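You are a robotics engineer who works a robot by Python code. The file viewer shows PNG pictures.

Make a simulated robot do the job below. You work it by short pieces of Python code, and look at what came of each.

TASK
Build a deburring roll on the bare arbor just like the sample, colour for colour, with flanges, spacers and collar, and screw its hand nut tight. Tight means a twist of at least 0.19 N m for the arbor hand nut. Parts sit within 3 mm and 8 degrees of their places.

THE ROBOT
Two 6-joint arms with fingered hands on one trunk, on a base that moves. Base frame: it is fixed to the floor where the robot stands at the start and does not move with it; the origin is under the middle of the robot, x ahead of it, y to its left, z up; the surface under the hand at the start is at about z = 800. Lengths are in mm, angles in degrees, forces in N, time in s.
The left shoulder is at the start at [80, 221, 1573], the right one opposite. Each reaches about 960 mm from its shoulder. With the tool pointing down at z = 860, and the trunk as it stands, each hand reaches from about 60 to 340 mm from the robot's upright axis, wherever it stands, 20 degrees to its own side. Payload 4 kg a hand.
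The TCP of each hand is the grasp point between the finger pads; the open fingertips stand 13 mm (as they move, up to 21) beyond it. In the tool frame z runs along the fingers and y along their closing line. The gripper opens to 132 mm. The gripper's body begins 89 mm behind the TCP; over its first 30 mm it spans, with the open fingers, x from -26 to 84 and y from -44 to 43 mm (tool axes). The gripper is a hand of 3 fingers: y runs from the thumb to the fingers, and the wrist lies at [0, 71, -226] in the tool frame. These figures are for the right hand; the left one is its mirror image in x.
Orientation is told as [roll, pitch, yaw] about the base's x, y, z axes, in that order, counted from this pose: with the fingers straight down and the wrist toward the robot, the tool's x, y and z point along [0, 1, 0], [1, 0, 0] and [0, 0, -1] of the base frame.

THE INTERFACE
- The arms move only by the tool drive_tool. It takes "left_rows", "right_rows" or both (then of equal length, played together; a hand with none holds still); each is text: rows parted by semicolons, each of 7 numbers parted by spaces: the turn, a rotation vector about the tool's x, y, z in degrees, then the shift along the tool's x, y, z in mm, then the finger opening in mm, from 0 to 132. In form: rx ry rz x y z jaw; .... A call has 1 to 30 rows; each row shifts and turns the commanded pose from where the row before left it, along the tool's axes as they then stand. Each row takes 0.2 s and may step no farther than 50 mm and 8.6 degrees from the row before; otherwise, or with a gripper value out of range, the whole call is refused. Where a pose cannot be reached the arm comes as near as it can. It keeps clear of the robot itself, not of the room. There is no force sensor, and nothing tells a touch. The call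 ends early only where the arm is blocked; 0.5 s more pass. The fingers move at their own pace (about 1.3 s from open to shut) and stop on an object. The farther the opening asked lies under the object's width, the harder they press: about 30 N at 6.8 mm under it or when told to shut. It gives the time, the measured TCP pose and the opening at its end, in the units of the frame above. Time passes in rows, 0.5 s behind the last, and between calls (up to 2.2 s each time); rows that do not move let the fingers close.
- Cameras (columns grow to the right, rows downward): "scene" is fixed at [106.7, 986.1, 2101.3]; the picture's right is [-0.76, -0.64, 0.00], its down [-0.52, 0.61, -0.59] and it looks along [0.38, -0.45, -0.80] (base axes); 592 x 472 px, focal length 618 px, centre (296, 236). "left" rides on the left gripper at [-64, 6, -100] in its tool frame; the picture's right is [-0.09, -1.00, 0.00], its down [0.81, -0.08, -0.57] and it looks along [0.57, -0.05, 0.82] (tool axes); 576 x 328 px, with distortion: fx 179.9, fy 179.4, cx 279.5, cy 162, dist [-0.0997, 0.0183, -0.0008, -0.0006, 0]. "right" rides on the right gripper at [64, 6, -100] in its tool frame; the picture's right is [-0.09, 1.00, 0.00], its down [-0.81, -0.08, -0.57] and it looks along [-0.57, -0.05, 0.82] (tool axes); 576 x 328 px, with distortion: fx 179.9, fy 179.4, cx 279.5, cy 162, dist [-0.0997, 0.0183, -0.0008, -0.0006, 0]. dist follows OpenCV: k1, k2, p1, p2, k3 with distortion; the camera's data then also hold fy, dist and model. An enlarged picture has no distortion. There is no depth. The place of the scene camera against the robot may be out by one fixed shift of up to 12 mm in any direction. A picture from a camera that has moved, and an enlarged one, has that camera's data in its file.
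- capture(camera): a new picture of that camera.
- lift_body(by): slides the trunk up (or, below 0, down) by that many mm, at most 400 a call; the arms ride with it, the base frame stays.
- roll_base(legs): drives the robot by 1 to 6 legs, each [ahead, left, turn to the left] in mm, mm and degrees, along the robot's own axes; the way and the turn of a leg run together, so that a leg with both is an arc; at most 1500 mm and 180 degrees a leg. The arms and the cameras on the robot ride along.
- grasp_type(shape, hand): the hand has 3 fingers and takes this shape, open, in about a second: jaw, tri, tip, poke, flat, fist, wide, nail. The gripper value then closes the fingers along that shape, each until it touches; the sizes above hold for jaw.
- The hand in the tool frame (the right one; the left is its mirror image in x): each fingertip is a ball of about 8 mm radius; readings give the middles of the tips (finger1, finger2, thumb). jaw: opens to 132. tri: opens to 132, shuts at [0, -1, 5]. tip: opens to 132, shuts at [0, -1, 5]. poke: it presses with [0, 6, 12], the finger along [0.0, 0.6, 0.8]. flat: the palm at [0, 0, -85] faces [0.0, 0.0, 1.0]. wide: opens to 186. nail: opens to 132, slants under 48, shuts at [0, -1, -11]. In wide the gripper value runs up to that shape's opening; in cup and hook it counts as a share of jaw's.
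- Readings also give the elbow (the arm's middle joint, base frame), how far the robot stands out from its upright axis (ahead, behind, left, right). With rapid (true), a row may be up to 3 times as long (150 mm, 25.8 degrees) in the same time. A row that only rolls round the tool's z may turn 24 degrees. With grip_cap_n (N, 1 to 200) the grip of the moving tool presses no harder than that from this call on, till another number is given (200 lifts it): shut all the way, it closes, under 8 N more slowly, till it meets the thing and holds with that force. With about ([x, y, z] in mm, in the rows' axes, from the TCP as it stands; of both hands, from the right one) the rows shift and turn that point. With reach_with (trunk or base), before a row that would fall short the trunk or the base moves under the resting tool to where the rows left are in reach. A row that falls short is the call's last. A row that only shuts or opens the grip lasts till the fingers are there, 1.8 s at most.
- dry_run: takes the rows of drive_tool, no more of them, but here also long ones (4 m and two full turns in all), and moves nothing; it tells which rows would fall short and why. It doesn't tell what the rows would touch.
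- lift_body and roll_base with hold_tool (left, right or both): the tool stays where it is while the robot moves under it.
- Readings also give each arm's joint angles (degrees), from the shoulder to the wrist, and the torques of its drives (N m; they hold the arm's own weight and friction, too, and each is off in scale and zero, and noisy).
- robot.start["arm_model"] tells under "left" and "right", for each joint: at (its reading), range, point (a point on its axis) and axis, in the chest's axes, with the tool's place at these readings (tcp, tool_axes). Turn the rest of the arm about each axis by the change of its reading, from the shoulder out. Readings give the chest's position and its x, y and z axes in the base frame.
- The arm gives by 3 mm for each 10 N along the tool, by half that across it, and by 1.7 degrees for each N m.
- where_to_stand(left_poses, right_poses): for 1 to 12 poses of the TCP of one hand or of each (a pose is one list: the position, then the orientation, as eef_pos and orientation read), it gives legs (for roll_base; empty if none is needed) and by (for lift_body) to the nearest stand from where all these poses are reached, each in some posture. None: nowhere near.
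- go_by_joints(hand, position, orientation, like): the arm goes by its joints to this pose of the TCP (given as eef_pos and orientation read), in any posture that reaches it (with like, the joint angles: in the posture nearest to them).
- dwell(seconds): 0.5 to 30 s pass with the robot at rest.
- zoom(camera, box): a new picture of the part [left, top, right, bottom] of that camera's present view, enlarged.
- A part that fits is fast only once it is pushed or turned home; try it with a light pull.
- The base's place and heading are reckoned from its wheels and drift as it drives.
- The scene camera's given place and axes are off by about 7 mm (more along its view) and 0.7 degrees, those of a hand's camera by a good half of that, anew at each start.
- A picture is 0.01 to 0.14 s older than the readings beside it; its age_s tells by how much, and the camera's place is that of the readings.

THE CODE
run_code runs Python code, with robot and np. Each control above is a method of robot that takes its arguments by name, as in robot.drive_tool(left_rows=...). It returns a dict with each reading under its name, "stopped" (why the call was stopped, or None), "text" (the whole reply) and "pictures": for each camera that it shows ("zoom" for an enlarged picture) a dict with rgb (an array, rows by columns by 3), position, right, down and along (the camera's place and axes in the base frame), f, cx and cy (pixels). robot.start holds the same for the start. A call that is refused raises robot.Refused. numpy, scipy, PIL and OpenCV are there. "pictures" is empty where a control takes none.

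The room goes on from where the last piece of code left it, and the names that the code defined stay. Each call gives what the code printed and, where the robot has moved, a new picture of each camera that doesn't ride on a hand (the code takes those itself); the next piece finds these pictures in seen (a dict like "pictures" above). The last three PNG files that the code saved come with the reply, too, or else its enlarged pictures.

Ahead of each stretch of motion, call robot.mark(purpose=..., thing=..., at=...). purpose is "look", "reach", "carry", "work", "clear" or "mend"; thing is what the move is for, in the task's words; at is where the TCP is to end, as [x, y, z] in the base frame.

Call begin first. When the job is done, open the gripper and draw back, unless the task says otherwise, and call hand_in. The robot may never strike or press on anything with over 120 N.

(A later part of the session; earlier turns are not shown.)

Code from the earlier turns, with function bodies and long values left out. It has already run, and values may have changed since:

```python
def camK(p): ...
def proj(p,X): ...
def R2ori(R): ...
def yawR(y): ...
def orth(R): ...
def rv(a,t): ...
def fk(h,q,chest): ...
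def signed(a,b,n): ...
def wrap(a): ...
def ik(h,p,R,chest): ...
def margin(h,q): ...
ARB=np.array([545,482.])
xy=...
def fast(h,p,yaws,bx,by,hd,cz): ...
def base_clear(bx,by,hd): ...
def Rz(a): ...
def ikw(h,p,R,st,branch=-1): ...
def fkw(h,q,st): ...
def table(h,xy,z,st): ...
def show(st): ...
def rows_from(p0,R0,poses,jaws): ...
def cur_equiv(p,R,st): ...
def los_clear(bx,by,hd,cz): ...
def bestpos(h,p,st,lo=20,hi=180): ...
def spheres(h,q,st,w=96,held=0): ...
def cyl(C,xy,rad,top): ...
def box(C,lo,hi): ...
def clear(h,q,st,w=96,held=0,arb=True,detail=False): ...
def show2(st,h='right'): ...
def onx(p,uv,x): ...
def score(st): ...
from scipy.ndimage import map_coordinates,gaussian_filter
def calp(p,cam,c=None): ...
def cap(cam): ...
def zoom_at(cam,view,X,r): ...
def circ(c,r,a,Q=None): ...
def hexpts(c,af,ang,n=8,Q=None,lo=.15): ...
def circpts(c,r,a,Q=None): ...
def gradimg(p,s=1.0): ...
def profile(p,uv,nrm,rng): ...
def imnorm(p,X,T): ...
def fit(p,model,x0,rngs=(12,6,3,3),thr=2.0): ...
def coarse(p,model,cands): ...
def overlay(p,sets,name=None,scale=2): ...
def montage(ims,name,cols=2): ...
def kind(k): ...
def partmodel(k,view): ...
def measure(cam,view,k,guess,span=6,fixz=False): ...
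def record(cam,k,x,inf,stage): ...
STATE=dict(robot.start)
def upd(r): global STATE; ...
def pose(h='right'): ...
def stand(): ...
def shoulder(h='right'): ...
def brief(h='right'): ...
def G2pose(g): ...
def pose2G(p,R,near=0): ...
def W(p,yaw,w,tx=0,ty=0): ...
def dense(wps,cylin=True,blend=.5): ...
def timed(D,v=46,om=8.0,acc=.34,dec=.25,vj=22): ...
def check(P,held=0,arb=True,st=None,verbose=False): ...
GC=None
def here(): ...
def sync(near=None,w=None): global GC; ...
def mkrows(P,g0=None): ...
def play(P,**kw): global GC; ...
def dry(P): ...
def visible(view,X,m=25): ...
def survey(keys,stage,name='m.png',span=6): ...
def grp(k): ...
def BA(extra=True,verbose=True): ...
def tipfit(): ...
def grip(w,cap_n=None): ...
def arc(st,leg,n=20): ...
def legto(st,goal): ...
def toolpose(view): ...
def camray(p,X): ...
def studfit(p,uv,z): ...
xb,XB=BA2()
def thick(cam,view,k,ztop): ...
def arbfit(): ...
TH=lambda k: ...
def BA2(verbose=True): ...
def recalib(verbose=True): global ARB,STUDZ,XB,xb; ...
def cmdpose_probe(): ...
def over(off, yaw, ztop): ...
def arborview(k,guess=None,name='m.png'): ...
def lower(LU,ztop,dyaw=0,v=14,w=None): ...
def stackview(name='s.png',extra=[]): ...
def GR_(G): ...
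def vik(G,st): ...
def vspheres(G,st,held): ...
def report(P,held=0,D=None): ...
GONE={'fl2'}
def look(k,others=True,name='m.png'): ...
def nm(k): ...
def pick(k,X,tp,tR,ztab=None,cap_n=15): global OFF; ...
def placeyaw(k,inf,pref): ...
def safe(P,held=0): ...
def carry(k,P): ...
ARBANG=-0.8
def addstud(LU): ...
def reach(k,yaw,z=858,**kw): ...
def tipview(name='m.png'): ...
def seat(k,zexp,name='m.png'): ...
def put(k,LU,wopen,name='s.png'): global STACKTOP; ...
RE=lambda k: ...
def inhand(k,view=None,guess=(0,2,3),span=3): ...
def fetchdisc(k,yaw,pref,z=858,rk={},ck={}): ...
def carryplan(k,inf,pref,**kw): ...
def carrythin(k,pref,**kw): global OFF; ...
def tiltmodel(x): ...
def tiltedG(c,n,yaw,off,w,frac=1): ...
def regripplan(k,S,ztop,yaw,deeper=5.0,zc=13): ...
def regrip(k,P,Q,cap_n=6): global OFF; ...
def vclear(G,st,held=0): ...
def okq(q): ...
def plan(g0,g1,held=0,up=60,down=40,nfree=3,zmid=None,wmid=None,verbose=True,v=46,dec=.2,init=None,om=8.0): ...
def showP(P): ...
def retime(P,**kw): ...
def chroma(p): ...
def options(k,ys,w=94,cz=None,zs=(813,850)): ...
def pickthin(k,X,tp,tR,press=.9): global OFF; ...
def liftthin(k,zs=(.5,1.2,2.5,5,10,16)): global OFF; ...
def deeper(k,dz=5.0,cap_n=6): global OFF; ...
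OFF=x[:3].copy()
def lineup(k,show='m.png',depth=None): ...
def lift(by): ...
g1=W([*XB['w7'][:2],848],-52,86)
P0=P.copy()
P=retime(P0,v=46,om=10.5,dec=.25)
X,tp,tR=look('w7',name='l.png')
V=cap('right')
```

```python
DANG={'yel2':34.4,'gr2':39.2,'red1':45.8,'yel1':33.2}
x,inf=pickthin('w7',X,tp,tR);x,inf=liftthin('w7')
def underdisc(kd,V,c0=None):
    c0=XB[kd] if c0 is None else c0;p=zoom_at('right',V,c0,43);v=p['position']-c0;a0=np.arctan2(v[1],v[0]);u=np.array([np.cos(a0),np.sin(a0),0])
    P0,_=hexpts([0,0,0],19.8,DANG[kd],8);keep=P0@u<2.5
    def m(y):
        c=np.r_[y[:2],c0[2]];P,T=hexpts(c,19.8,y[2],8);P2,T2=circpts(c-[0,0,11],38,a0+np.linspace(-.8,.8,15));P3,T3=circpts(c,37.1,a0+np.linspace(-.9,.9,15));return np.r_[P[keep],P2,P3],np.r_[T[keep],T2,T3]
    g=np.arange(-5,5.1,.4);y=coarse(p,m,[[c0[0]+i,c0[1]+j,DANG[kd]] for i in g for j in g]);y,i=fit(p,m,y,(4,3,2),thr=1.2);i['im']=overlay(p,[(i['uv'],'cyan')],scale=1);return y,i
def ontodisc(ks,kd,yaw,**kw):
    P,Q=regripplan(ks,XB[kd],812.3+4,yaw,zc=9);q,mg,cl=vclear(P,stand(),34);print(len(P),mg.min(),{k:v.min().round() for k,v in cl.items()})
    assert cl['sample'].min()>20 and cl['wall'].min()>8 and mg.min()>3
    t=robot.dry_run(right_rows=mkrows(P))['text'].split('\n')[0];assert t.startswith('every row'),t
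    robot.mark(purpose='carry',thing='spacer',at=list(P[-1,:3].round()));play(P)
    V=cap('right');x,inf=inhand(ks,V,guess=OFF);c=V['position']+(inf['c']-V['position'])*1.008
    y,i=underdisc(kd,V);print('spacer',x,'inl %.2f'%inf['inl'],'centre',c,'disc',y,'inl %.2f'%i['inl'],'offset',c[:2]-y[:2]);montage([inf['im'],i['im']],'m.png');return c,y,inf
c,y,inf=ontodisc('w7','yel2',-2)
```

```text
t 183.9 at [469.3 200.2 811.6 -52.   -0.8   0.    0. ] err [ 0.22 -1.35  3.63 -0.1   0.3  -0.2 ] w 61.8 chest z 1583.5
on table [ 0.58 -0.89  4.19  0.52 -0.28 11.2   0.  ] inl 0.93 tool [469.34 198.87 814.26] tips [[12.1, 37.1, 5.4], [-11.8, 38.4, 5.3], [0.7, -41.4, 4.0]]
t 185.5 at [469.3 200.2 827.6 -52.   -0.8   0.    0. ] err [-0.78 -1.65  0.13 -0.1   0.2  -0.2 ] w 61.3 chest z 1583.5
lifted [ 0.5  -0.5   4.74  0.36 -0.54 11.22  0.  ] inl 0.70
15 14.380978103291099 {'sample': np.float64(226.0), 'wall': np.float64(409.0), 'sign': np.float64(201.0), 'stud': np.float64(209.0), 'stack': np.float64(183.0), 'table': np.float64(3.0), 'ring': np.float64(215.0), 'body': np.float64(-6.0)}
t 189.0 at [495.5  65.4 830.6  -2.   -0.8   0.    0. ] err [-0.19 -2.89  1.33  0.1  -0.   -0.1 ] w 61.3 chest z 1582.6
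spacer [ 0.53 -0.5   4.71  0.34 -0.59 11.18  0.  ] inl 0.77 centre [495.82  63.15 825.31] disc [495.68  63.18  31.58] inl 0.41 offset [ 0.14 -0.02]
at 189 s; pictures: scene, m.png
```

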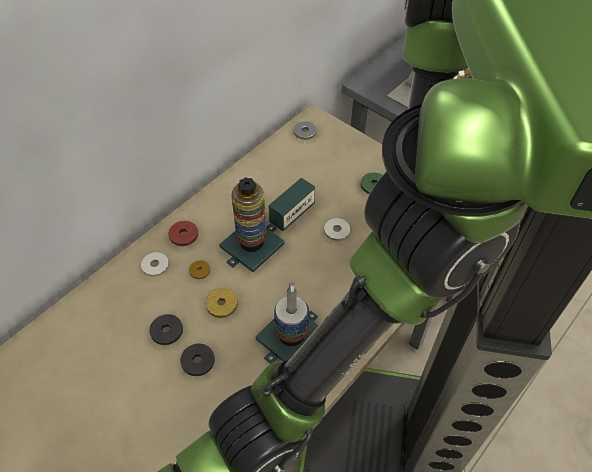

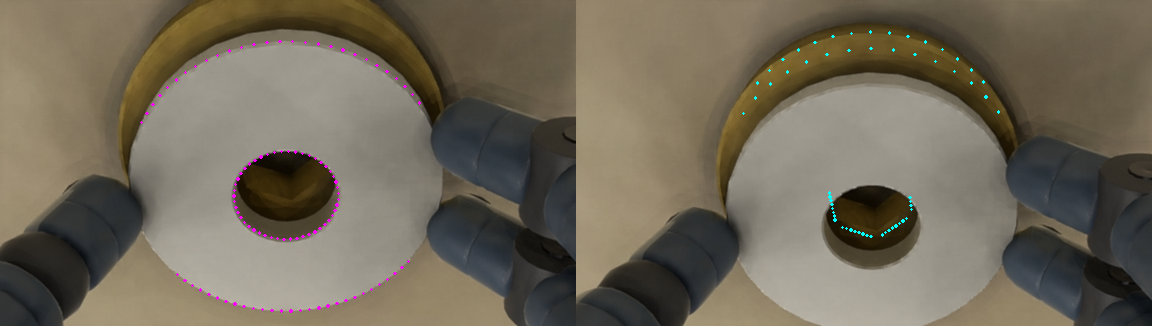

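```python
def underdisc(kd,V,c0=None):
    c0=XB[kd] if c0 is None else c0;p=zoom_at('right',V,c0,43);v=p['position']-c0;a0=np.arctan2(v[1],v[0])
    def m(y):
        c=np.r_[y[:2],c0[2]];P,T=circpts(c-[0,0,11],38,a0+np.linspace(-.8,.8,25));a=np.r_[np.linspace(-1.25,-1.0,6),np.linspace(1.0,1.25,6)];P2,T2=circpts(c-[0,0,1],38,a0+a);return np.r_[P,P2],np.r_[T,T2]
    q={k:v for k,v in p.items()};im=np.asarray(p['rgb'],float)+10;ch=im/im.sum(-1,keepdims=True)*900;q['g']=np.stack([gaussian_filter(ch[...,k],1.2) for k in range(3)],-1)
    g=np.arange(-5,5.1,.4);y=coarse(q,m,[[c0[0]+i,c0[1]+j] for i in g for j in g]);y,i=fit(q,m,y,(4,3,2),thr=1.2)
    b=dict(p);b['rgb']=np.clip((np.asarray(p['rgb'],float)/255)**.6*255,0,255);c=np.r_[y,c0[2]]
    i['im']=overlay(b,[(i['uv'],'cyan'),(proj(p,hexpts(c,19.8,DANG[kd],4)[0]),'red'),(proj(p,hexpts(c-[0,0,12],19.8,DANG[kd],4)[0]),'lime')],scale=2);return y,i
V=cap('right');y,i=underdisc('yel2',V);i['im'].save('m.png');print(y,i['inl'],'offset',c[:2]-y)
```

```text
[495.42  65.15] 0.8918918918918919 offset [ 0.4 -2. ]
at 189 s; pictures: m.png
```

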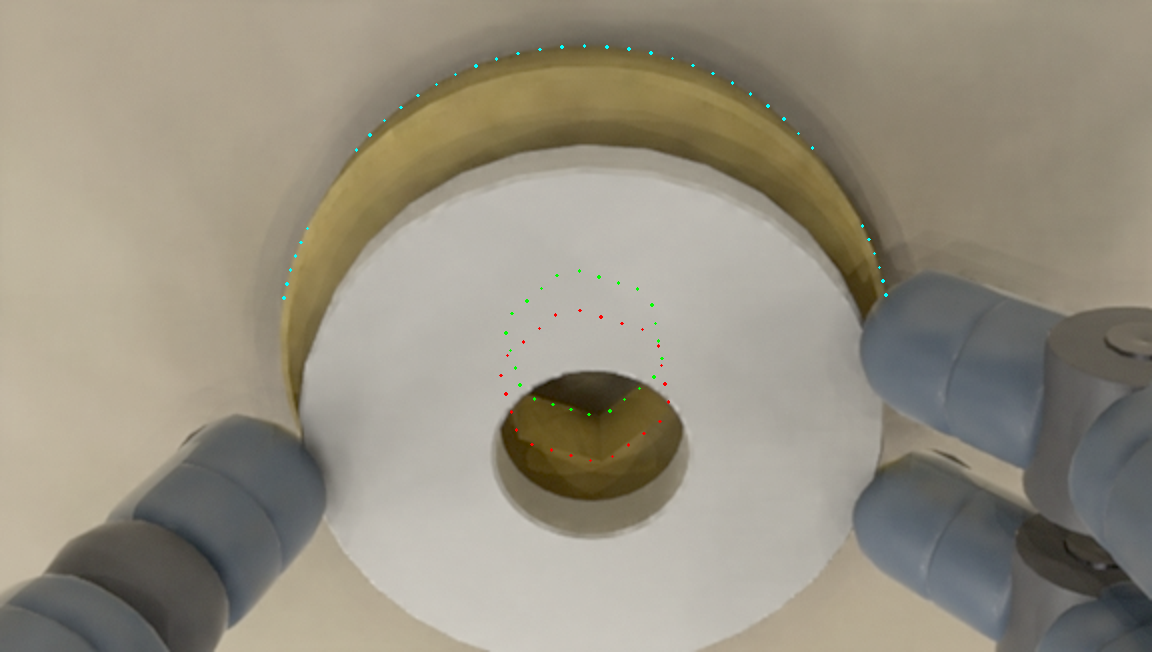

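```python
def setondisc(ks,kd,c,y):
    g=here();b=g.copy();b[:2]+=y[:2]-c[:2];b[2]-=c[2]-820.3;a=b.copy();a[2]=g[2]-1.5
    robot.mark(purpose='carry',thing='spacer',at=list(b[:3].round()));play(np.array([a,(a+b)/2,b]))
    V=cap('right');x,inf=inhand(ks,V,guess=OFF);c=V['position']+(inf['c']-V['position'])*1.008;y,i=underdisc(kd,V);i['im'].resize((576,326)).save('m.png')
    print('spacer',x,'inl %.2f'%inf['inl'],'centre',c,'disc',y,'inl %.2f'%i['inl'],'offset',c[:2]-y);return c,y,inf
c,y,inf=setondisc('w7','yel2',c,y)
```

```text
t 190.5 at [495.1  67.4 825.6  -2.   -0.8   0.    0. ] err [-0.38 -0.79  0.34  0.1  -0.   -0.2 ] w 61.3 chest z 1582.6
spacer [ 0.52 -0.43  4.49  0.81 -0.35 11.18  0.  ] inl 0.84 centre [494.57  66.81 820.37] disc [494.77  65.79] inl 0.89 offset [-0.2   1.02]
at 191 s; pictures: scene, m.png
```

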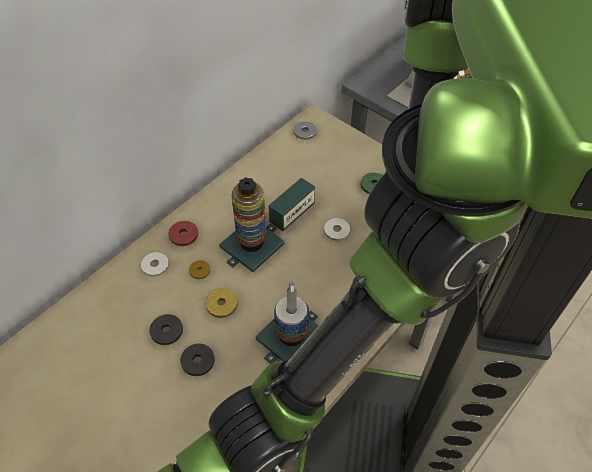

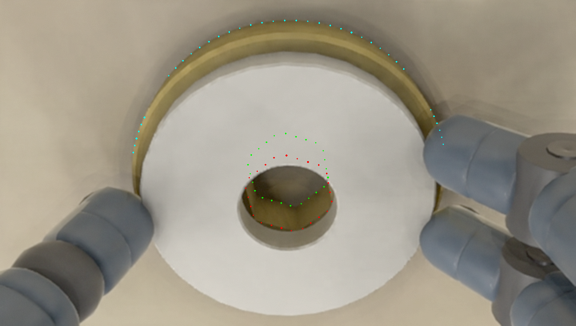

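```python
def pairpose(ks,kd,V=None,guess=None):
    """held disc with the spacer on top: disc centre (top face), spacer centre, hex angle"""
    V=V or cap('right');tp,tR=toolpose(V);x,inf=inhand(ks,V,guess=guess if guess is not None else PG,span=3)
    cs=V['position']+(inf['c']-V['position'])*1.008;c0=cs-[0,0,8]
    y,i=underdisc(kd,V,c0);cd=np.r_[y,c0[2]];p=zoom_at('right',V,cd+[0,0,2],15);v=p['position']-cd;u=v/np.linalg.norm(v[:2])*[1,1,0]
    a_=(DANG[kd]+GC[3]-YAW0)%60;P0,_=hexpts([0,0,0],19.8,a_,10);keep=(P0@u<-6)
    m=lambda z:tuple(w[keep] for w in hexpts(np.r_[z[:2],cd[2]-12],19.8,z[2],10))
    z,j=fit(p,m,[*y,a_],(8,4,2),thr=1.0);b=dict(p);b['rgb']=np.clip((np.asarray(p['rgb'],float)/255)**.6*255,0,255)
    print('spacer',x,'inl %.2f'%inf['inl'],'disc inl %.2f'%i['inl'],'spacer-disc',(cs-cd)[:2],'hex bottom edge',z[:2]-y,'ang %.1f (carried %.1f) inl %.2f'%(z[2]%60,a_,j['inl']))
    return dict(cd=cd,cs=cs,ang=a_,angfit=z[2]%60,x=x,inf=inf,tp=tp,tR=tR,V=V,ims=[i['im'].resize((576,326)),overlay(b,[(j['uv'],'lime')],scale=1)])
def gripunder(ks,kd,y):
    global PG,YAW0,OFF
    V=cap('right');tp,tR=toolpose(V);o=here();o[6]=90;d=o.copy();d[:2]+=np.clip(y-(tp+tR@[0,1.2,0])[:2],-2,2);d[2]-=12.0;d[4]=0;m=(o+d)/2;c=d.copy();c[6]=0
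    robot.mark(purpose='reach',thing=nm(kd),at=list(c[:3].round()));play(np.array([o,m,d,c]),grip_cap_n=10)
    YAW0=GC[3];pp=pairpose(ks,kd,guess=(0,1.2,-7.5));PG=pp['x'][:3].copy();OFF=pp['tR'].T@(pp['cd']-pp['tp']);print('disc in hand',OFF,STATE['right_fingertips']);montage(pp['ims'],'m.png');return pp
pp=gripunder('w7','yel2',y)
G=np.array([W([*ARB,1052],yw,60) for yw in range(140,260,10)]);print(dict(zip(range(140,260,10),vclear(G,stand())[1].round().tolist())))
```

```text
t 193.8 at [493.7  66.4 813.6  -2.    0.    0.    0. ] err [-0.57 -1.49  1.54  0.2   0.1  -0.2 ] w 69.5 chest z 1582.6
spacer [ 1.71  0.55 -7.5   0.18 -0.35 11.16  0.  ] inl 0.85 disc inl 0.84 spacer-disc [-0.59  1.22] hex bottom edge [-0.12  0.09] ang 35.1 (carried 34.4) inl 1.00
disc in hand [0.02 1.12 1.24] [[12.0, 43.9, 4.6], [-12.4, 43.9, 4.7], [0.1, -43.3, 4.2]]
{140: -12.0, 150: -7.0, 160: -1.0, 170: 6.0, 180: 12.0, 190: 19.0, 200: 22.0, 210: 20.0, 220: 19.0, 230: 18.0, 240: 13.0, 250: -1.0}
at 194 s; pictures: scene, m.png
```

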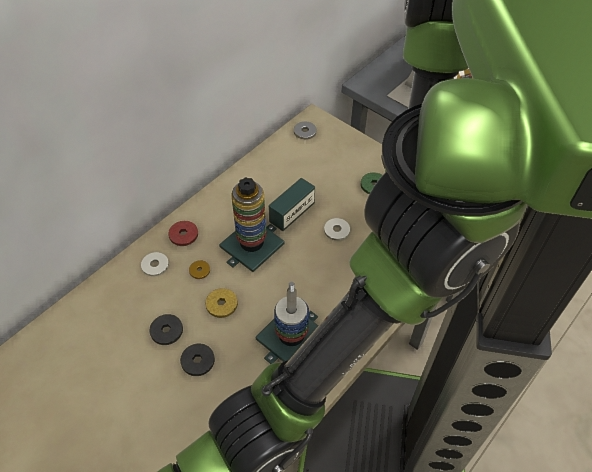

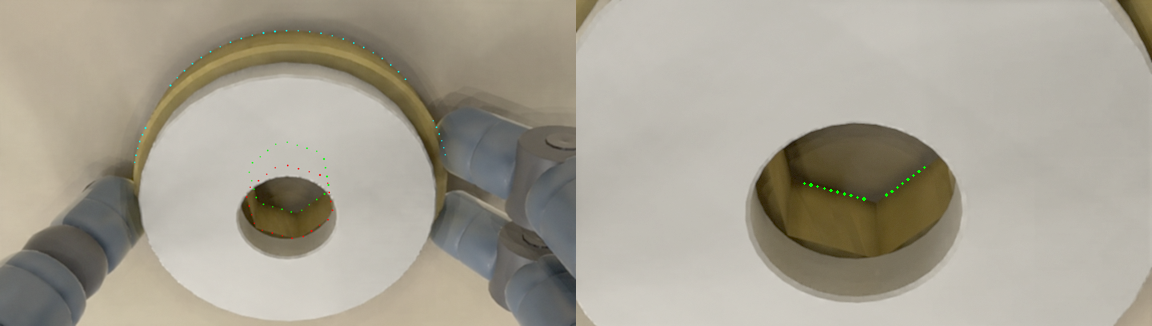

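```python
def paircarry(ks,kd,pp,pref,**kw):
    ang=(pp['ang']+pp['angfit'])/2 if abs(pp['ang']-pp['angfit'])<3 else pp['ang']
    P=carryplan(kd,{'ang':ang},pref,**kw);assert len(P)<=30 and np.abs(P[:,4]).max()<7
    safe(P,38);robot.mark(purpose='carry',thing=nm(kd),at=list(P[-1,:3].round()))
    big=np.linalg.norm(np.diff(np.vstack([here(),P])[:,3:6],axis=0),axis=1).max()>8.5
    play(P,**({'rapid':True} if big else {}));GONE.update([ks,kd])
def pairlineup(ks,kd):
    pp=pairpose(ks,kd);V=pp['V'];c=pp['cd'];S=np.r_[ARB,STUDZ];u0=c-V['position'];u0/=np.linalg.norm(u0)
    ph=zoom_at('right',V,c,15);v=ph['position']-S;a0=np.arctan2(v[1],v[0]);a=a0+np.pi+np.linspace(-.9,.9,22)
    m=lambda y:circpts([y[0],y[1],STUDZ],5.0,a);g=np.arange(-4,4.1,.3);best=None
    for im in (chroma(ph),ph):
        y=coarse(im,m,[[S[0]+i,S[1]+j] for i in g for j in g]);y,i1=fit(im,m,y,(4,3,2),thr=1.2)
        if best is None or i1['inl']>best[1]['inl']+.1: best=(y,i1)
    y,i1=best;S1=np.r_[y,STUDZ];u1=S1-ph['position'];u1/=np.linalg.norm(u1)
    ps=zoom_at('scene',cap('scene'),c,44);vv=ps['position']-c;b0=np.arctan2(vv[1],vv[0]);rel=pp['cs']-c
    def m2(y):
        cc=np.r_[y,c[2]];P,T=circpts(cc-[0,0,11],38,b0+np.linspace(-1.5,1.5,40));P2,T2=circpts(cc-[0,0,1],38,b0+np.linspace(-1.5,1.5,30));P3,T3=circpts(cc+rel,11.3,np.linspace(0,6.28,20));return np.r_[P,P2,P3],np.r_[T,T2,T3]
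    g=np.arange(-4.5,4.6,.5);y2=coarse(ps,m2,[[c[0]+i,c[1]+j] for i in g for j in g]);y2,i2=fit(ps,m2,y2,(3,2,2))
    C2=np.r_[y2,c[2]];u2=C2-ps['position'];u2/=np.linalg.norm(u2)
    M1=np.eye(3)-np.outer(u1,u1);M2=np.eye(3)-np.outer(u2,u2);w1=1/.25 if i1['inl']>.6 else 0;w2=1/.35 if i2['inl']>.35 else 0
    A=np.vstack([w1*np.c_[M1,np.zeros(3)],w2*M2@np.c_[np.eye(3),u0],np.diag([1,1,1,1/1.5])]);b=np.r_[w1*M1@(S-S1),w2*M2@(C2-c),np.zeros(4)]
    z=np.linalg.lstsq(A,b,rcond=None)[0];d=z[:3];off=c+d+u0*z[3]-S
    print('hand-cam shift',(S-S1)[:2],'inl %.2f'%i1['inl'],'| scene shift',(C2-c)[:2],'inl %.2f'%i2['inl'],'| d,s',z,'-> off',off)
    montage([overlay(ph,[(i1['uv'],'cyan')],scale=1),overlay(ps,[(i2['uv'],'magenta'),(proj(ps,circ(S,5,np.linspace(0,6.28,14))),'cyan')],scale=1).resize((409,326))]+pp['ims'],'m.png')
    return dict(off=off,x=np.r_[OFF,0,0],inf={'ang':pp['ang']},tool=pp['tp']+d,ok=w1>0,ok2=w2>0,S1=S1,ph=ph,pp=pp)
paircarry('w7','yel2',pp,202,init=[[230,-55,900,30,0],[260,-20,1000,90,0],[270,35,1065,160,0]],om=9.3,v=42)
assert STATE['right_gripper_width']>60;LU=pairlineup('w7','yel2')
```

```text
place yaw 202.5
rows 27 margin 9.9 {'sample': 68, 'wall': 262, 'sign': 48, 'stud': 15, 'stack': 93, 'table': -13, 'ring': 2, 'body': 1} zmax 1062 tilt 2 max dq [11.  3.  0.  5.  1.  4.  5.]
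cost 42.2
t 200.1 at [ 546.1  480.1 1049.8  202.5    0.     0.     0. ] err [-0.52 -0.33  0.4   0.05 -0.3   0.1 ] w 68.4 chest z 1582.6
spacer [ 1.9   0.5  -8.23  0.49 -0.2  11.17  0.  ] inl 0.75 disc inl 0.89 spacer-disc [ 1.14 -1.33] hex bottom edge [ 0.23 -0.33] ang 58.9 (carried 58.9) inl 1.00
hand-cam shift [-0.75  1.11] inl 0.95 | scene shift [-0.84  1.05] inl 0.64 | d,s [-0.68  0.83  0.36  0.43] -> off [-0.76 -0.6  16.96]
at 200 s; pictures: scene, m.png
```

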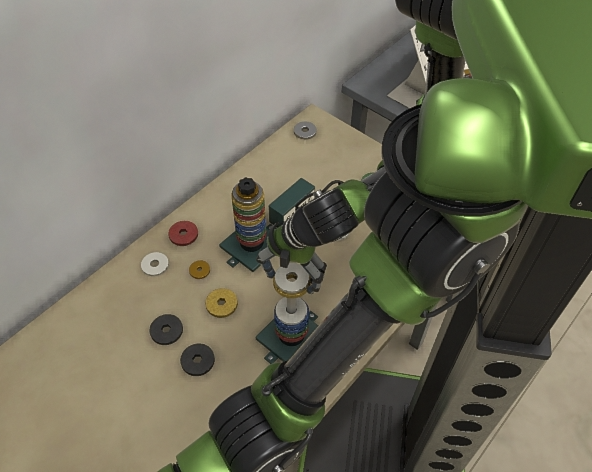

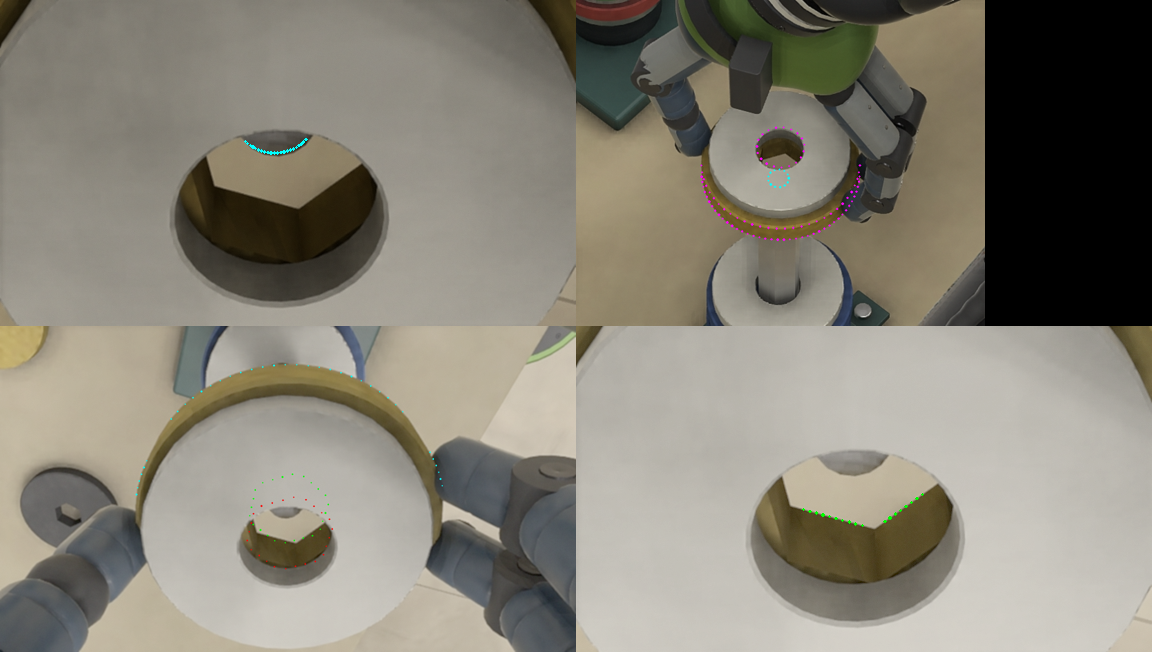

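```python
def trunkput(k,LU,by=-86,ztop=959):
    dy=float((ARBANG-LU['inf']['ang']+30)%60-30);g=here();b=g.copy();b[:2]-=LU['off'][:2];b[3]+=dy;b[2]+=ztop-(STUDZ+LU['off'][2])-by
    robot.mark(purpose='carry',thing=nm(k),at=list((b[:3]+[0,0,by]).round()));play(np.array([(g+b)/2,b]));lift(by)
addstud(LU);trunkput('yel2',LU)
V=cap('right');x,inf=inhand('w7',V,guess=PG,span=3);print(x,inf['inl'],STATE['right_gripper_width'])
montage([overlay(V,[],scale=1),overlay(stackview(),[],scale=1)],'m.png')
```

```text
t 200.9 at [ 546.9  480.7 1045.5  202.8    0.     0.     0. ] err [ 0.12 -1.83  0.42 -0.1   0.    0.1 ] w 68.4 chest z 1582.6
trunk [292.2, 358.9, 1497.9] dz -84.69999999999982 err [ 0.3 -1.   1.8  0.   0.1 -0. ] [-750.0, 90.0]
[ 1.15  1.43 -8.6   0.21 -0.6  11.47  0.  ] 0.5192307692307693 68.4
at 203 s; pictures: scene, m.png
```

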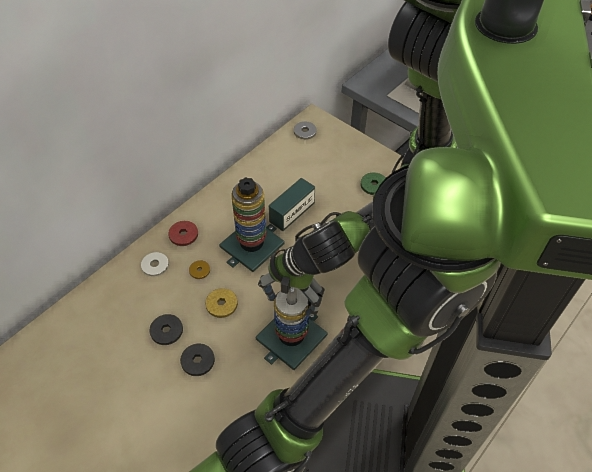

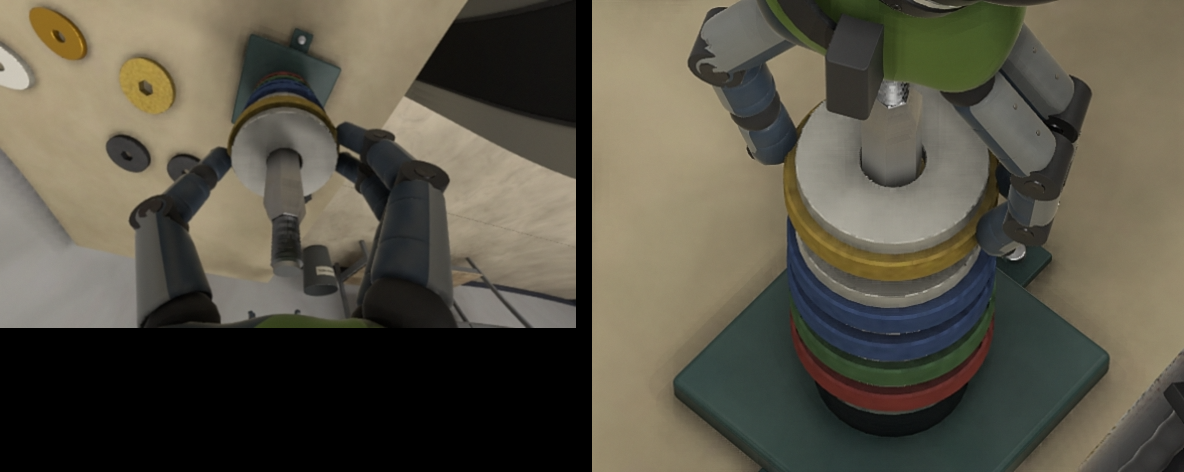

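```python
robot.mark(purpose='clear',thing='yellow disc',at=list(GC[:3].round()))
grip(88);STACKTOP=950;z,_=seat('w7',950,'s.png');assert abs(z-950)<2.5
X,tp,tR=reach('w1',192,z=848)
V=cap('right');pw=calp(robot.zoom(camera='right',box=[0,20,220,200])['pictures']['zoom'],'right')
L=[(proj(pw,np.array([[xx,yy,800.3] for yy in range(480,700,12)])),c_) for xx,c_ in ((1014,'lime'),(1024,'red'),(1034,'cyan'))];overlay(pw,L,'w.png',2)
```

```text
t 203.8 at [546.9 480.7 959.5 202.8   0.    0.   88. ] err [ 0.82 -1.33  1.62  0.    0.1  -0.  ] w 87.2 chest z 1497.8
tips [[11.9, 51.6, 5.6], [-11.9, 52.1, 5.4], [0.4, -52.5, 4.2]]
seat w7 top 949.7 expected 950.0 lateral 0.6 inl 0.83
rows 17 margin 8.1 {'sample': 66, 'wall': 14, 'sign': 235, 'stud': 13, 'stack': 5, 'table': 21, 'ring': 0, 'body': 41} zmax 1072 tilt 0 max dq [8. 5. 0. 9. 3. 6. 7.]
cost 18.6
t 207.6 at [937.8 546.7 848.  192.    0.    0.   86. ] err [-0.36 -2.82 -0.1   0.   -0.2   0.  ] w 87.3 chest z 1497.3
w1 [938.56 547.1  808.4   11.37   0.  ] inl 1.00 vs map [0.8  0.38 0.05] tool [937.8  544.11 847.77] tool-GC [ 0.04 -2.61 -0.23]
at 208 s; pictures: scene, s.png, l.png, w.png
```

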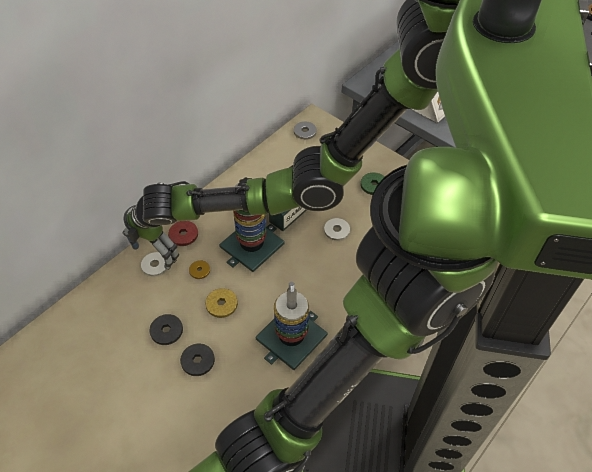

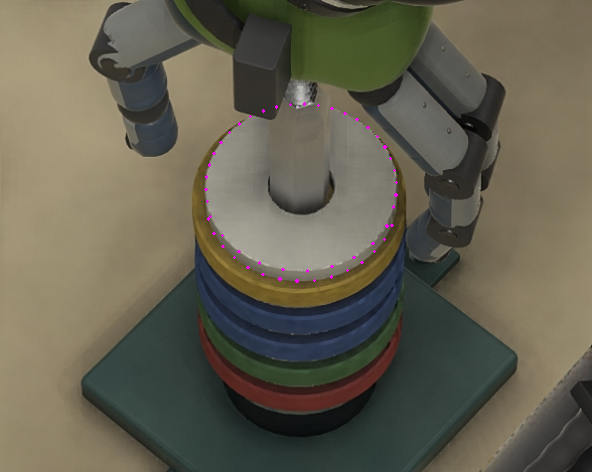

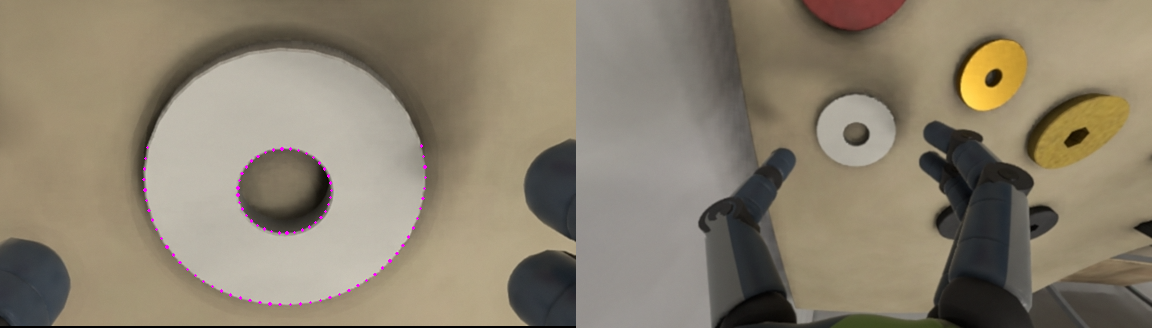

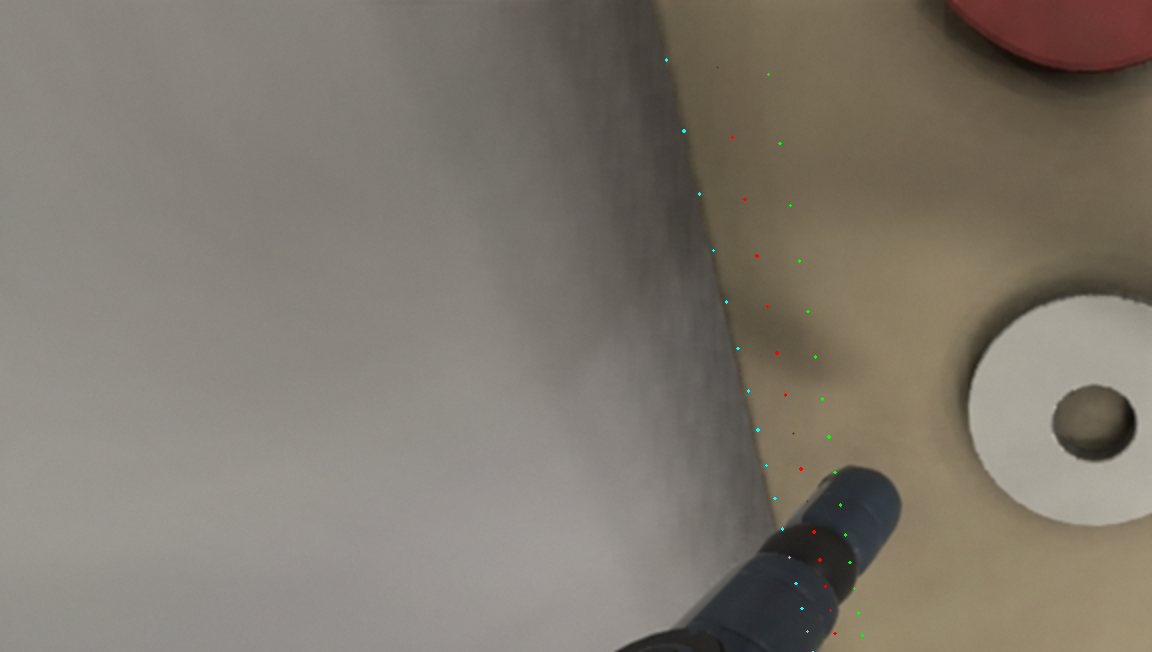

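```python
WALL=1030
x,inf=pickthin('w1',X,tp,tR,press=1.2);x,inf=liftthin('w1')
def ontodisc(ks,kd,yaw):
    P,Q=regripplan(ks,XB[kd],812.3+4,yaw,zc=9);q,mg,cl=vclear(P,stand(),34);print(len(P),mg.min(),{k:v.min().round() for k,v in cl.items()})
    assert cl['sample'].min()>18 and cl['wall'].min()>8 and cl['sign'].min()>8 and mg.min()>3
    t=robot.dry_run(right_rows=mkrows(P))['text'].split('\n')[0];assert t.startswith('every row'),t
    robot.mark(purpose='carry',thing='spacer',at=list(P[-1,:3].round()));play(P)
    V=cap('right');x,inf=inhand(ks,V,guess=OFF);c=V['position']+(inf['c']-V['position'])*1.008
    y,i=underdisc(kd,V);print('spacer',x,'inl %.2f'%inf['inl'],'centre',c,'disc',y,'inl %.2f'%i['inl'],'offset',c[:2]-y[:2]);montage([inf['im'],i['im'].resize((576,326))],'m.png');return c,y,inf
c,y,inf=ontodisc('w1','red1',131)
```

```text
t 210.2 at [939.5 549.9 812.9 192.   -0.8   0.    0. ] err [ 0.38 -2.42  0.58 -0.    0.4  -0.2 ] w 61.7 chest z 1497.4
on table [ 2.16 -1.12  4.54  0.55 -0.14 11.2   0.  ] inl 0.98 tool [941.04 547.23 814.12] tips [[12.6, 38.1, 5.3], [-11.9, 37.2, 4.5], [-0.1, -40.9, 3.9]]
t 211.9 at [939.5 549.9 828.9 192.   -0.8   0.    0. ] err [-1.82 -2.02  0.88 -0.   -0.1  -0.2 ] w 60.9 chest z 1497.8
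lifted [ 2.17 -0.61  5.    0.49 -0.39 11.19  0.  ] inl 0.91
17 31.600117420657078 {'sample': np.float64(47.0), 'wall': np.float64(18.0), 'sign': np.float64(155.0), 'stud': np.float64(147.0), 'stack': np.float64(190.0), 'table': np.float64(3.0), 'ring': np.float64(325.0), 'body': np.float64(41.0)}
t 215.7 at [954.5 436.8 831.  131.   -0.8   0.    0. ] err [-0.3  -2.87 -1.01 -0.2  -0.1   0.3 ] w 60.9 chest z 1497.8
spacer [ 2.23 -0.6   5.    0.5  -0.43 11.16  0.  ] inl 0.94 centre [953.83 431.96 824.71] disc [953.57 433.5 ] inl 0.95 offset [ 0.26 -1.54]
at 216 s; pictures: scene, m.png
```

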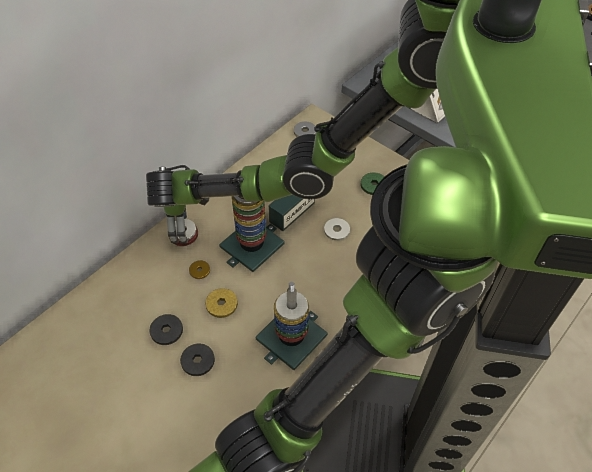

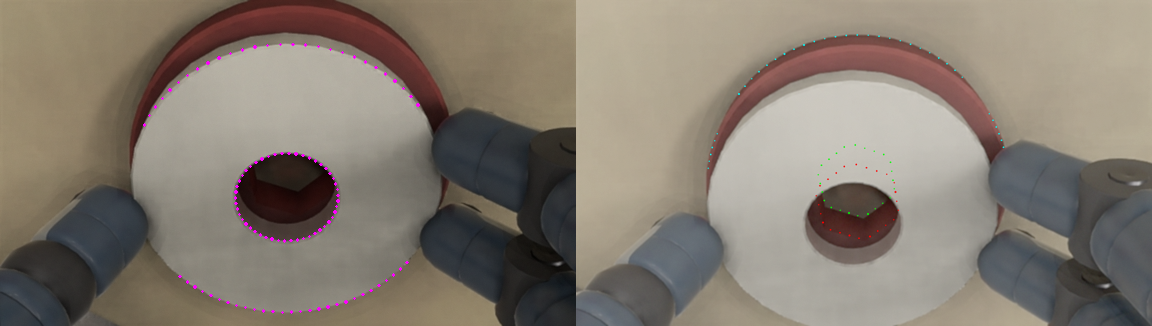

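```python
c,y,inf=setondisc('w1','red1',c,c[:2]+(y-c[:2])*.8);assert np.linalg.norm(c[:2]-y)<1.8
pp=gripunder('w1','red1',y)
```

```text
t 216.8 at [954.3 438.  826.6 131.   -0.8   0.    0. ] err [ 0.2  -2.    0.69 -0.1  -0.1   0.3 ] w 60.9 chest z 1497.9
spacer [ 2.3  -0.53  4.76  1.02  0.27 11.17  0.  ] inl 0.96 centre [953.13 434.6  821.21] disc [953.11 433.63] inl 0.97 offset [0.02 0.97]
t 220.0 at [954.  436.  814.6 131.    0.    0.    0. ] err [-1.61 -2.1  -0.71 -0.1  -0.3   0.4 ] w 72.0 chest z 1497.8
spacer [-0.15  0.6  -7.46  0.43  0.27 11.16  0.  ] inl 0.96 disc inl 1.00 spacer-disc [0.51 0.66] hex bottom edge [-0.07 -0.14] ang 46.3 (carried 45.8) inl 1.00
disc in hand [0.08 0.35 1.29] [[11.9, 44.1, 5.4], [-11.7, 43.5, 4.9], [0.4, -45.7, 4.2]]
at 220 s; pictures: scene, m.png
```

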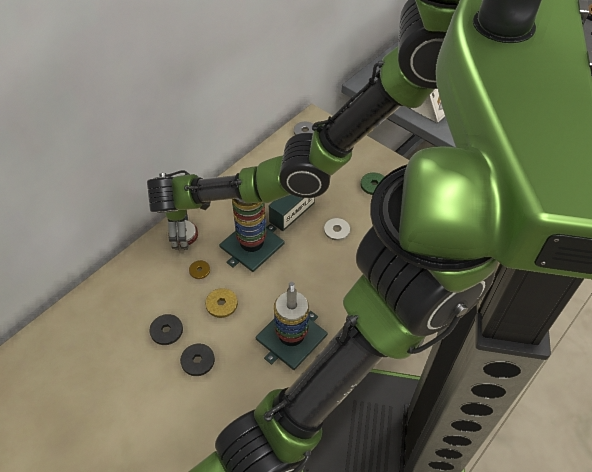

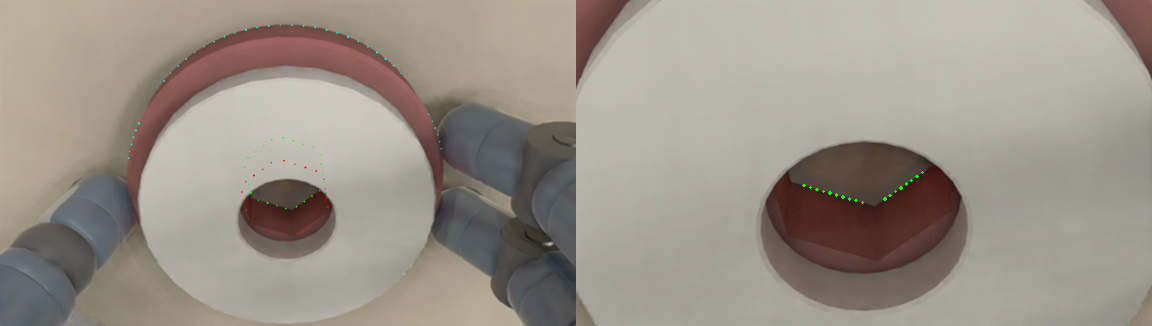

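```python
def paircarry(ks,kd,pp,pref,**kw):
    ang=(pp['ang']+pp['angfit'])/2 if abs(pp['ang']-pp['angfit'])<3 else pp['ang']
    g=here();pre=np.array([g+[0,0,z,0,0,0,0] for z in (.7,1.5,3.5)]) if STATE['right_gripper_width']>70 else np.zeros((0,7))
    if len(pre): GC[2]+=3.5
    try: P=carryplan(kd,{'ang':ang},pref,**kw)
    finally: GC[2]=g[2]
    P=np.vstack([pre,P]);assert len(P)<=30 and np.abs(P[:,4]).max()<7
    safe(P,38);robot.mark(purpose='carry',thing=nm(kd),at=list(P[-1,:3].round()))
    big=np.linalg.norm(np.diff(np.vstack([here(),P])[:,3:6],axis=0),axis=1).max()>8.5
    play(P,**({'rapid':True} if big else {}));GONE.update([ks,kd])
paircarry('w1','red1',pp,203,v=42)
assert STATE['right_gripper_width']>60;LU=pairlineup('w1','red1')
```

```text
place yaw 204.2
rows 17 margin 9.1 {'sample': 31, 'wall': 26, 'sign': 149, 'stud': 15, 'stack': 83, 'table': -8, 'ring': 5, 'body': 46} zmax 1063 tilt 0 max dq [ 6.  4.  0. 11.  1.  5.  6.]
cost 20.5
t 224.7 at [ 545.4  479.9 1049.8  204.2    0.     0.     0. ] err [ 0.51 -2.3   1.65 -0.07 -0.3  -0.1 ] w 68.9 chest z 1498.9
spacer [-0.22  1.79 -7.08  0.99  0.63 11.21  0.  ] inl 0.83 disc inl 0.92 spacer-disc [-1.02 -0.05] hex bottom edge [0.07 0.22] ang 59.9 (carried 59.0) inl 1.00
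hand-cam shift [-0.58  1.34] inl 0.82 | scene shift [-0.14 -0.08] inl 0.71 | d,s [-0.49  0.79  0.73 -0.42] -> off [-0.75 -2.33 17.46]
at 225 s; pictures: scene, m.png
```

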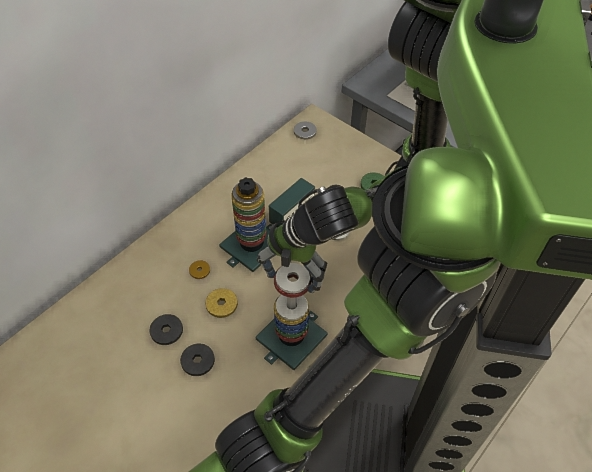

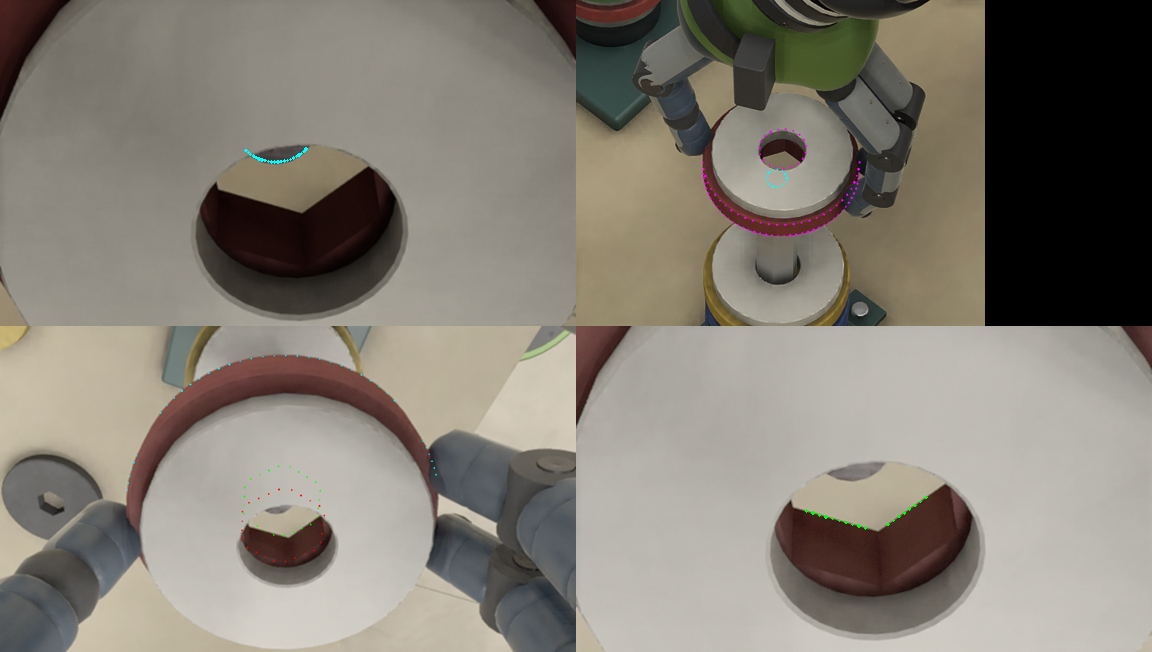

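```python
def pairput(ks,kd,LU,wopen=88):
    global STACKTOP
    addstud(LU);ang=(LU['pp']['ang']+LU['pp']['angfit'])/2;dy=float((ARBANG-ang+30)%60-30)
    assert LU['ok'] and abs(dy)<5 and np.linalg.norm(LU['off'][:2])<4
    zs=STACKTOP+12;P=lower(LU,max(959,zs+.8),dy);robot.mark(purpose='carry',thing=nm(kd),at=list(P[-1,:3].round()))
    c=P[-1].copy();c[6]=wopen;play(np.vstack([P,c]));STACKTOP=zs+8
    z,im=seat(ks,STACKTOP,'s.png');assert abs(z-STACKTOP)<2.5,'not seated'
pairput('w1','red1',LU)
options('w5',range(15,90,5),86,1583);options('gr2',range(15,120,10),92,1583)
```

```text
rows 10 min margin 10.4 @0 min clear 105.5 @9 max dq [0. 1. 0. 2. 0. 2. 1.]
t 227.8 at [546.1 482.2 962.8 204.    0.    0.   88. ] err [ 0.76 -2.83  1.47  0.04 -0.3  -0.1 ] w 86.8 chest z 1498.9
seat w1 top 970.1 expected 970.0 lateral 0.4 inl 0.66
w5 15:4/27si 20:5/27si 25:6/28si 30:7/30si 35:8/32si 40:10/30bo 45:11/26bo 50:13/23bo 55:15/19bo 60:17/16bo 65:20/12bo 70:22/8bo 75:25/5bo 80:27/1bo
gr2 15:15/85bo 25:20/82bo 35:25/79bo 45:30/76bo 55:37/73bo 65:41/70bo 75:41/67bo 85:40/63bo 95:32/59bo 105:25/58bo 115:19/57bo
at 228 s; pictures: scene, s.png
```

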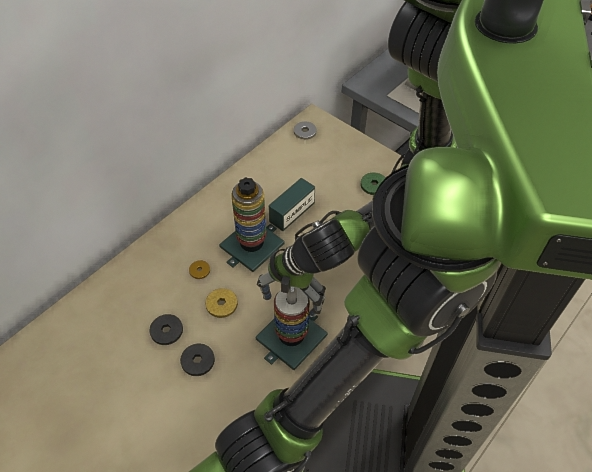

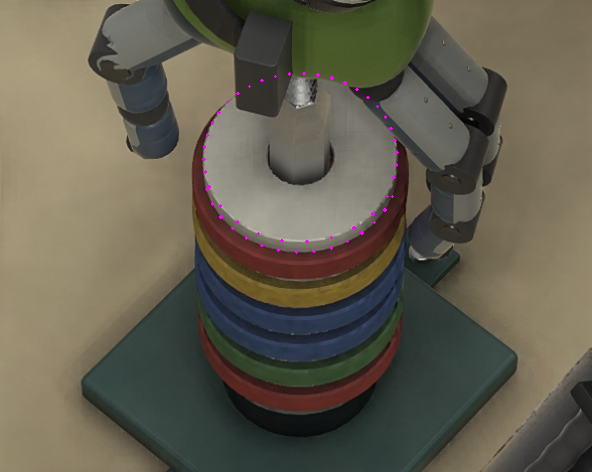

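```python
GC[:3]+=[0,-1.8,.6]
robot.mark(purpose='clear',thing='red disc',at=[546,480,1048]);lift(84)
X,tp,tR=reach('w5',54,z=848,up=25,down=30,init=[[270,50,1070,170,0],[230,15,990,120,0],[200,-5,900,75,0]])
x,inf=pickthin('w5',X,tp,tR,press=1.2);x,inf=liftthin('w5')
c,y,inf=ontodisc('w5','gr2',62)
```

```text
trunk [293.6, 358.4, 1580.5] dz 81.59999999999991 err [-0.2 -0.6 -1.   0.  -0.3 -0.1] [-834.0, 6.0]
rows 23 margin 12.3 {'sample': 38, 'wall': 263, 'sign': 33, 'stud': 35, 'stack': 62, 'table': 21, 'ring': 0, 'body': -1} zmax 1061 tilt 3 max dq [5. 2. 0. 5. 1. 2. 5.]
cost 30.6
t 234.3 at [656.7 164.3 848.   54.    0.    0.   86. ] err [-0.19 -0.96 -0.9   0.1  -0.1   0.4 ] w 85.7 chest z 1581.0
w5 [656.28 162.44 808.44  11.4    0.  ] inl 1.00 vs map [-0.41 -1.82  0.11] tool [655.93 162.13 848.33] tool-GC [-0.76 -2.13  0.33]
t 236.8 at [656.5 163.7 812.4  54.   -0.8   0.    0. ] err [ 0.43 -1.04  2.09  0.1   0.4  -0.  ] w 62.4 chest z 1580.8
on table [ 0.54 -0.59  4.45  0.51 -0.02 11.21  0.  ] inl 1.00 tool [656.56 163.12 813.46] tips [[11.6, 39.0, 4.4], [-11.8, 38.1, 4.9], [-0.2, -42.8, 3.5]]
t 239.3 at [656.5 163.7 828.4  54.   -0.8   0.    0. ] err [ 0.43 -0.74 -0.21  0.2   0.1   0.  ] w 61.4 chest z 1580.7
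lifted [ 0.55 -0.27  5.06  0.5   0.   11.23  0.  ] inl 0.91
14 18.570027687627814 {'sample': np.float64(76.0), 'wall': np.float64(271.0), 'sign': np.float64(43.0), 'stud': np.float64(239.0), 'stack': np.float64(219.0), 'table': np.float64(4.0), 'ring': np.float64(261.0), 'body': np.float64(1.0)}
t 242.4 at [675.3 -26.5 831.7  62.   -0.8   0.    0. ] err [ 1.08 -1.37 -1.48  0.1  -0.    0.3 ] w 61.6 chest z 1580.7
spacer [ 0.58 -0.18  5.25  0.41 -0.06 11.18  0.  ] inl 0.93 centre [674.56 -28.04 824.09] disc [673.44 -28.24] inl 1.00 offset [1.12 0.2 ]
at 242 s; pictures: scene, l.png, m.png
```

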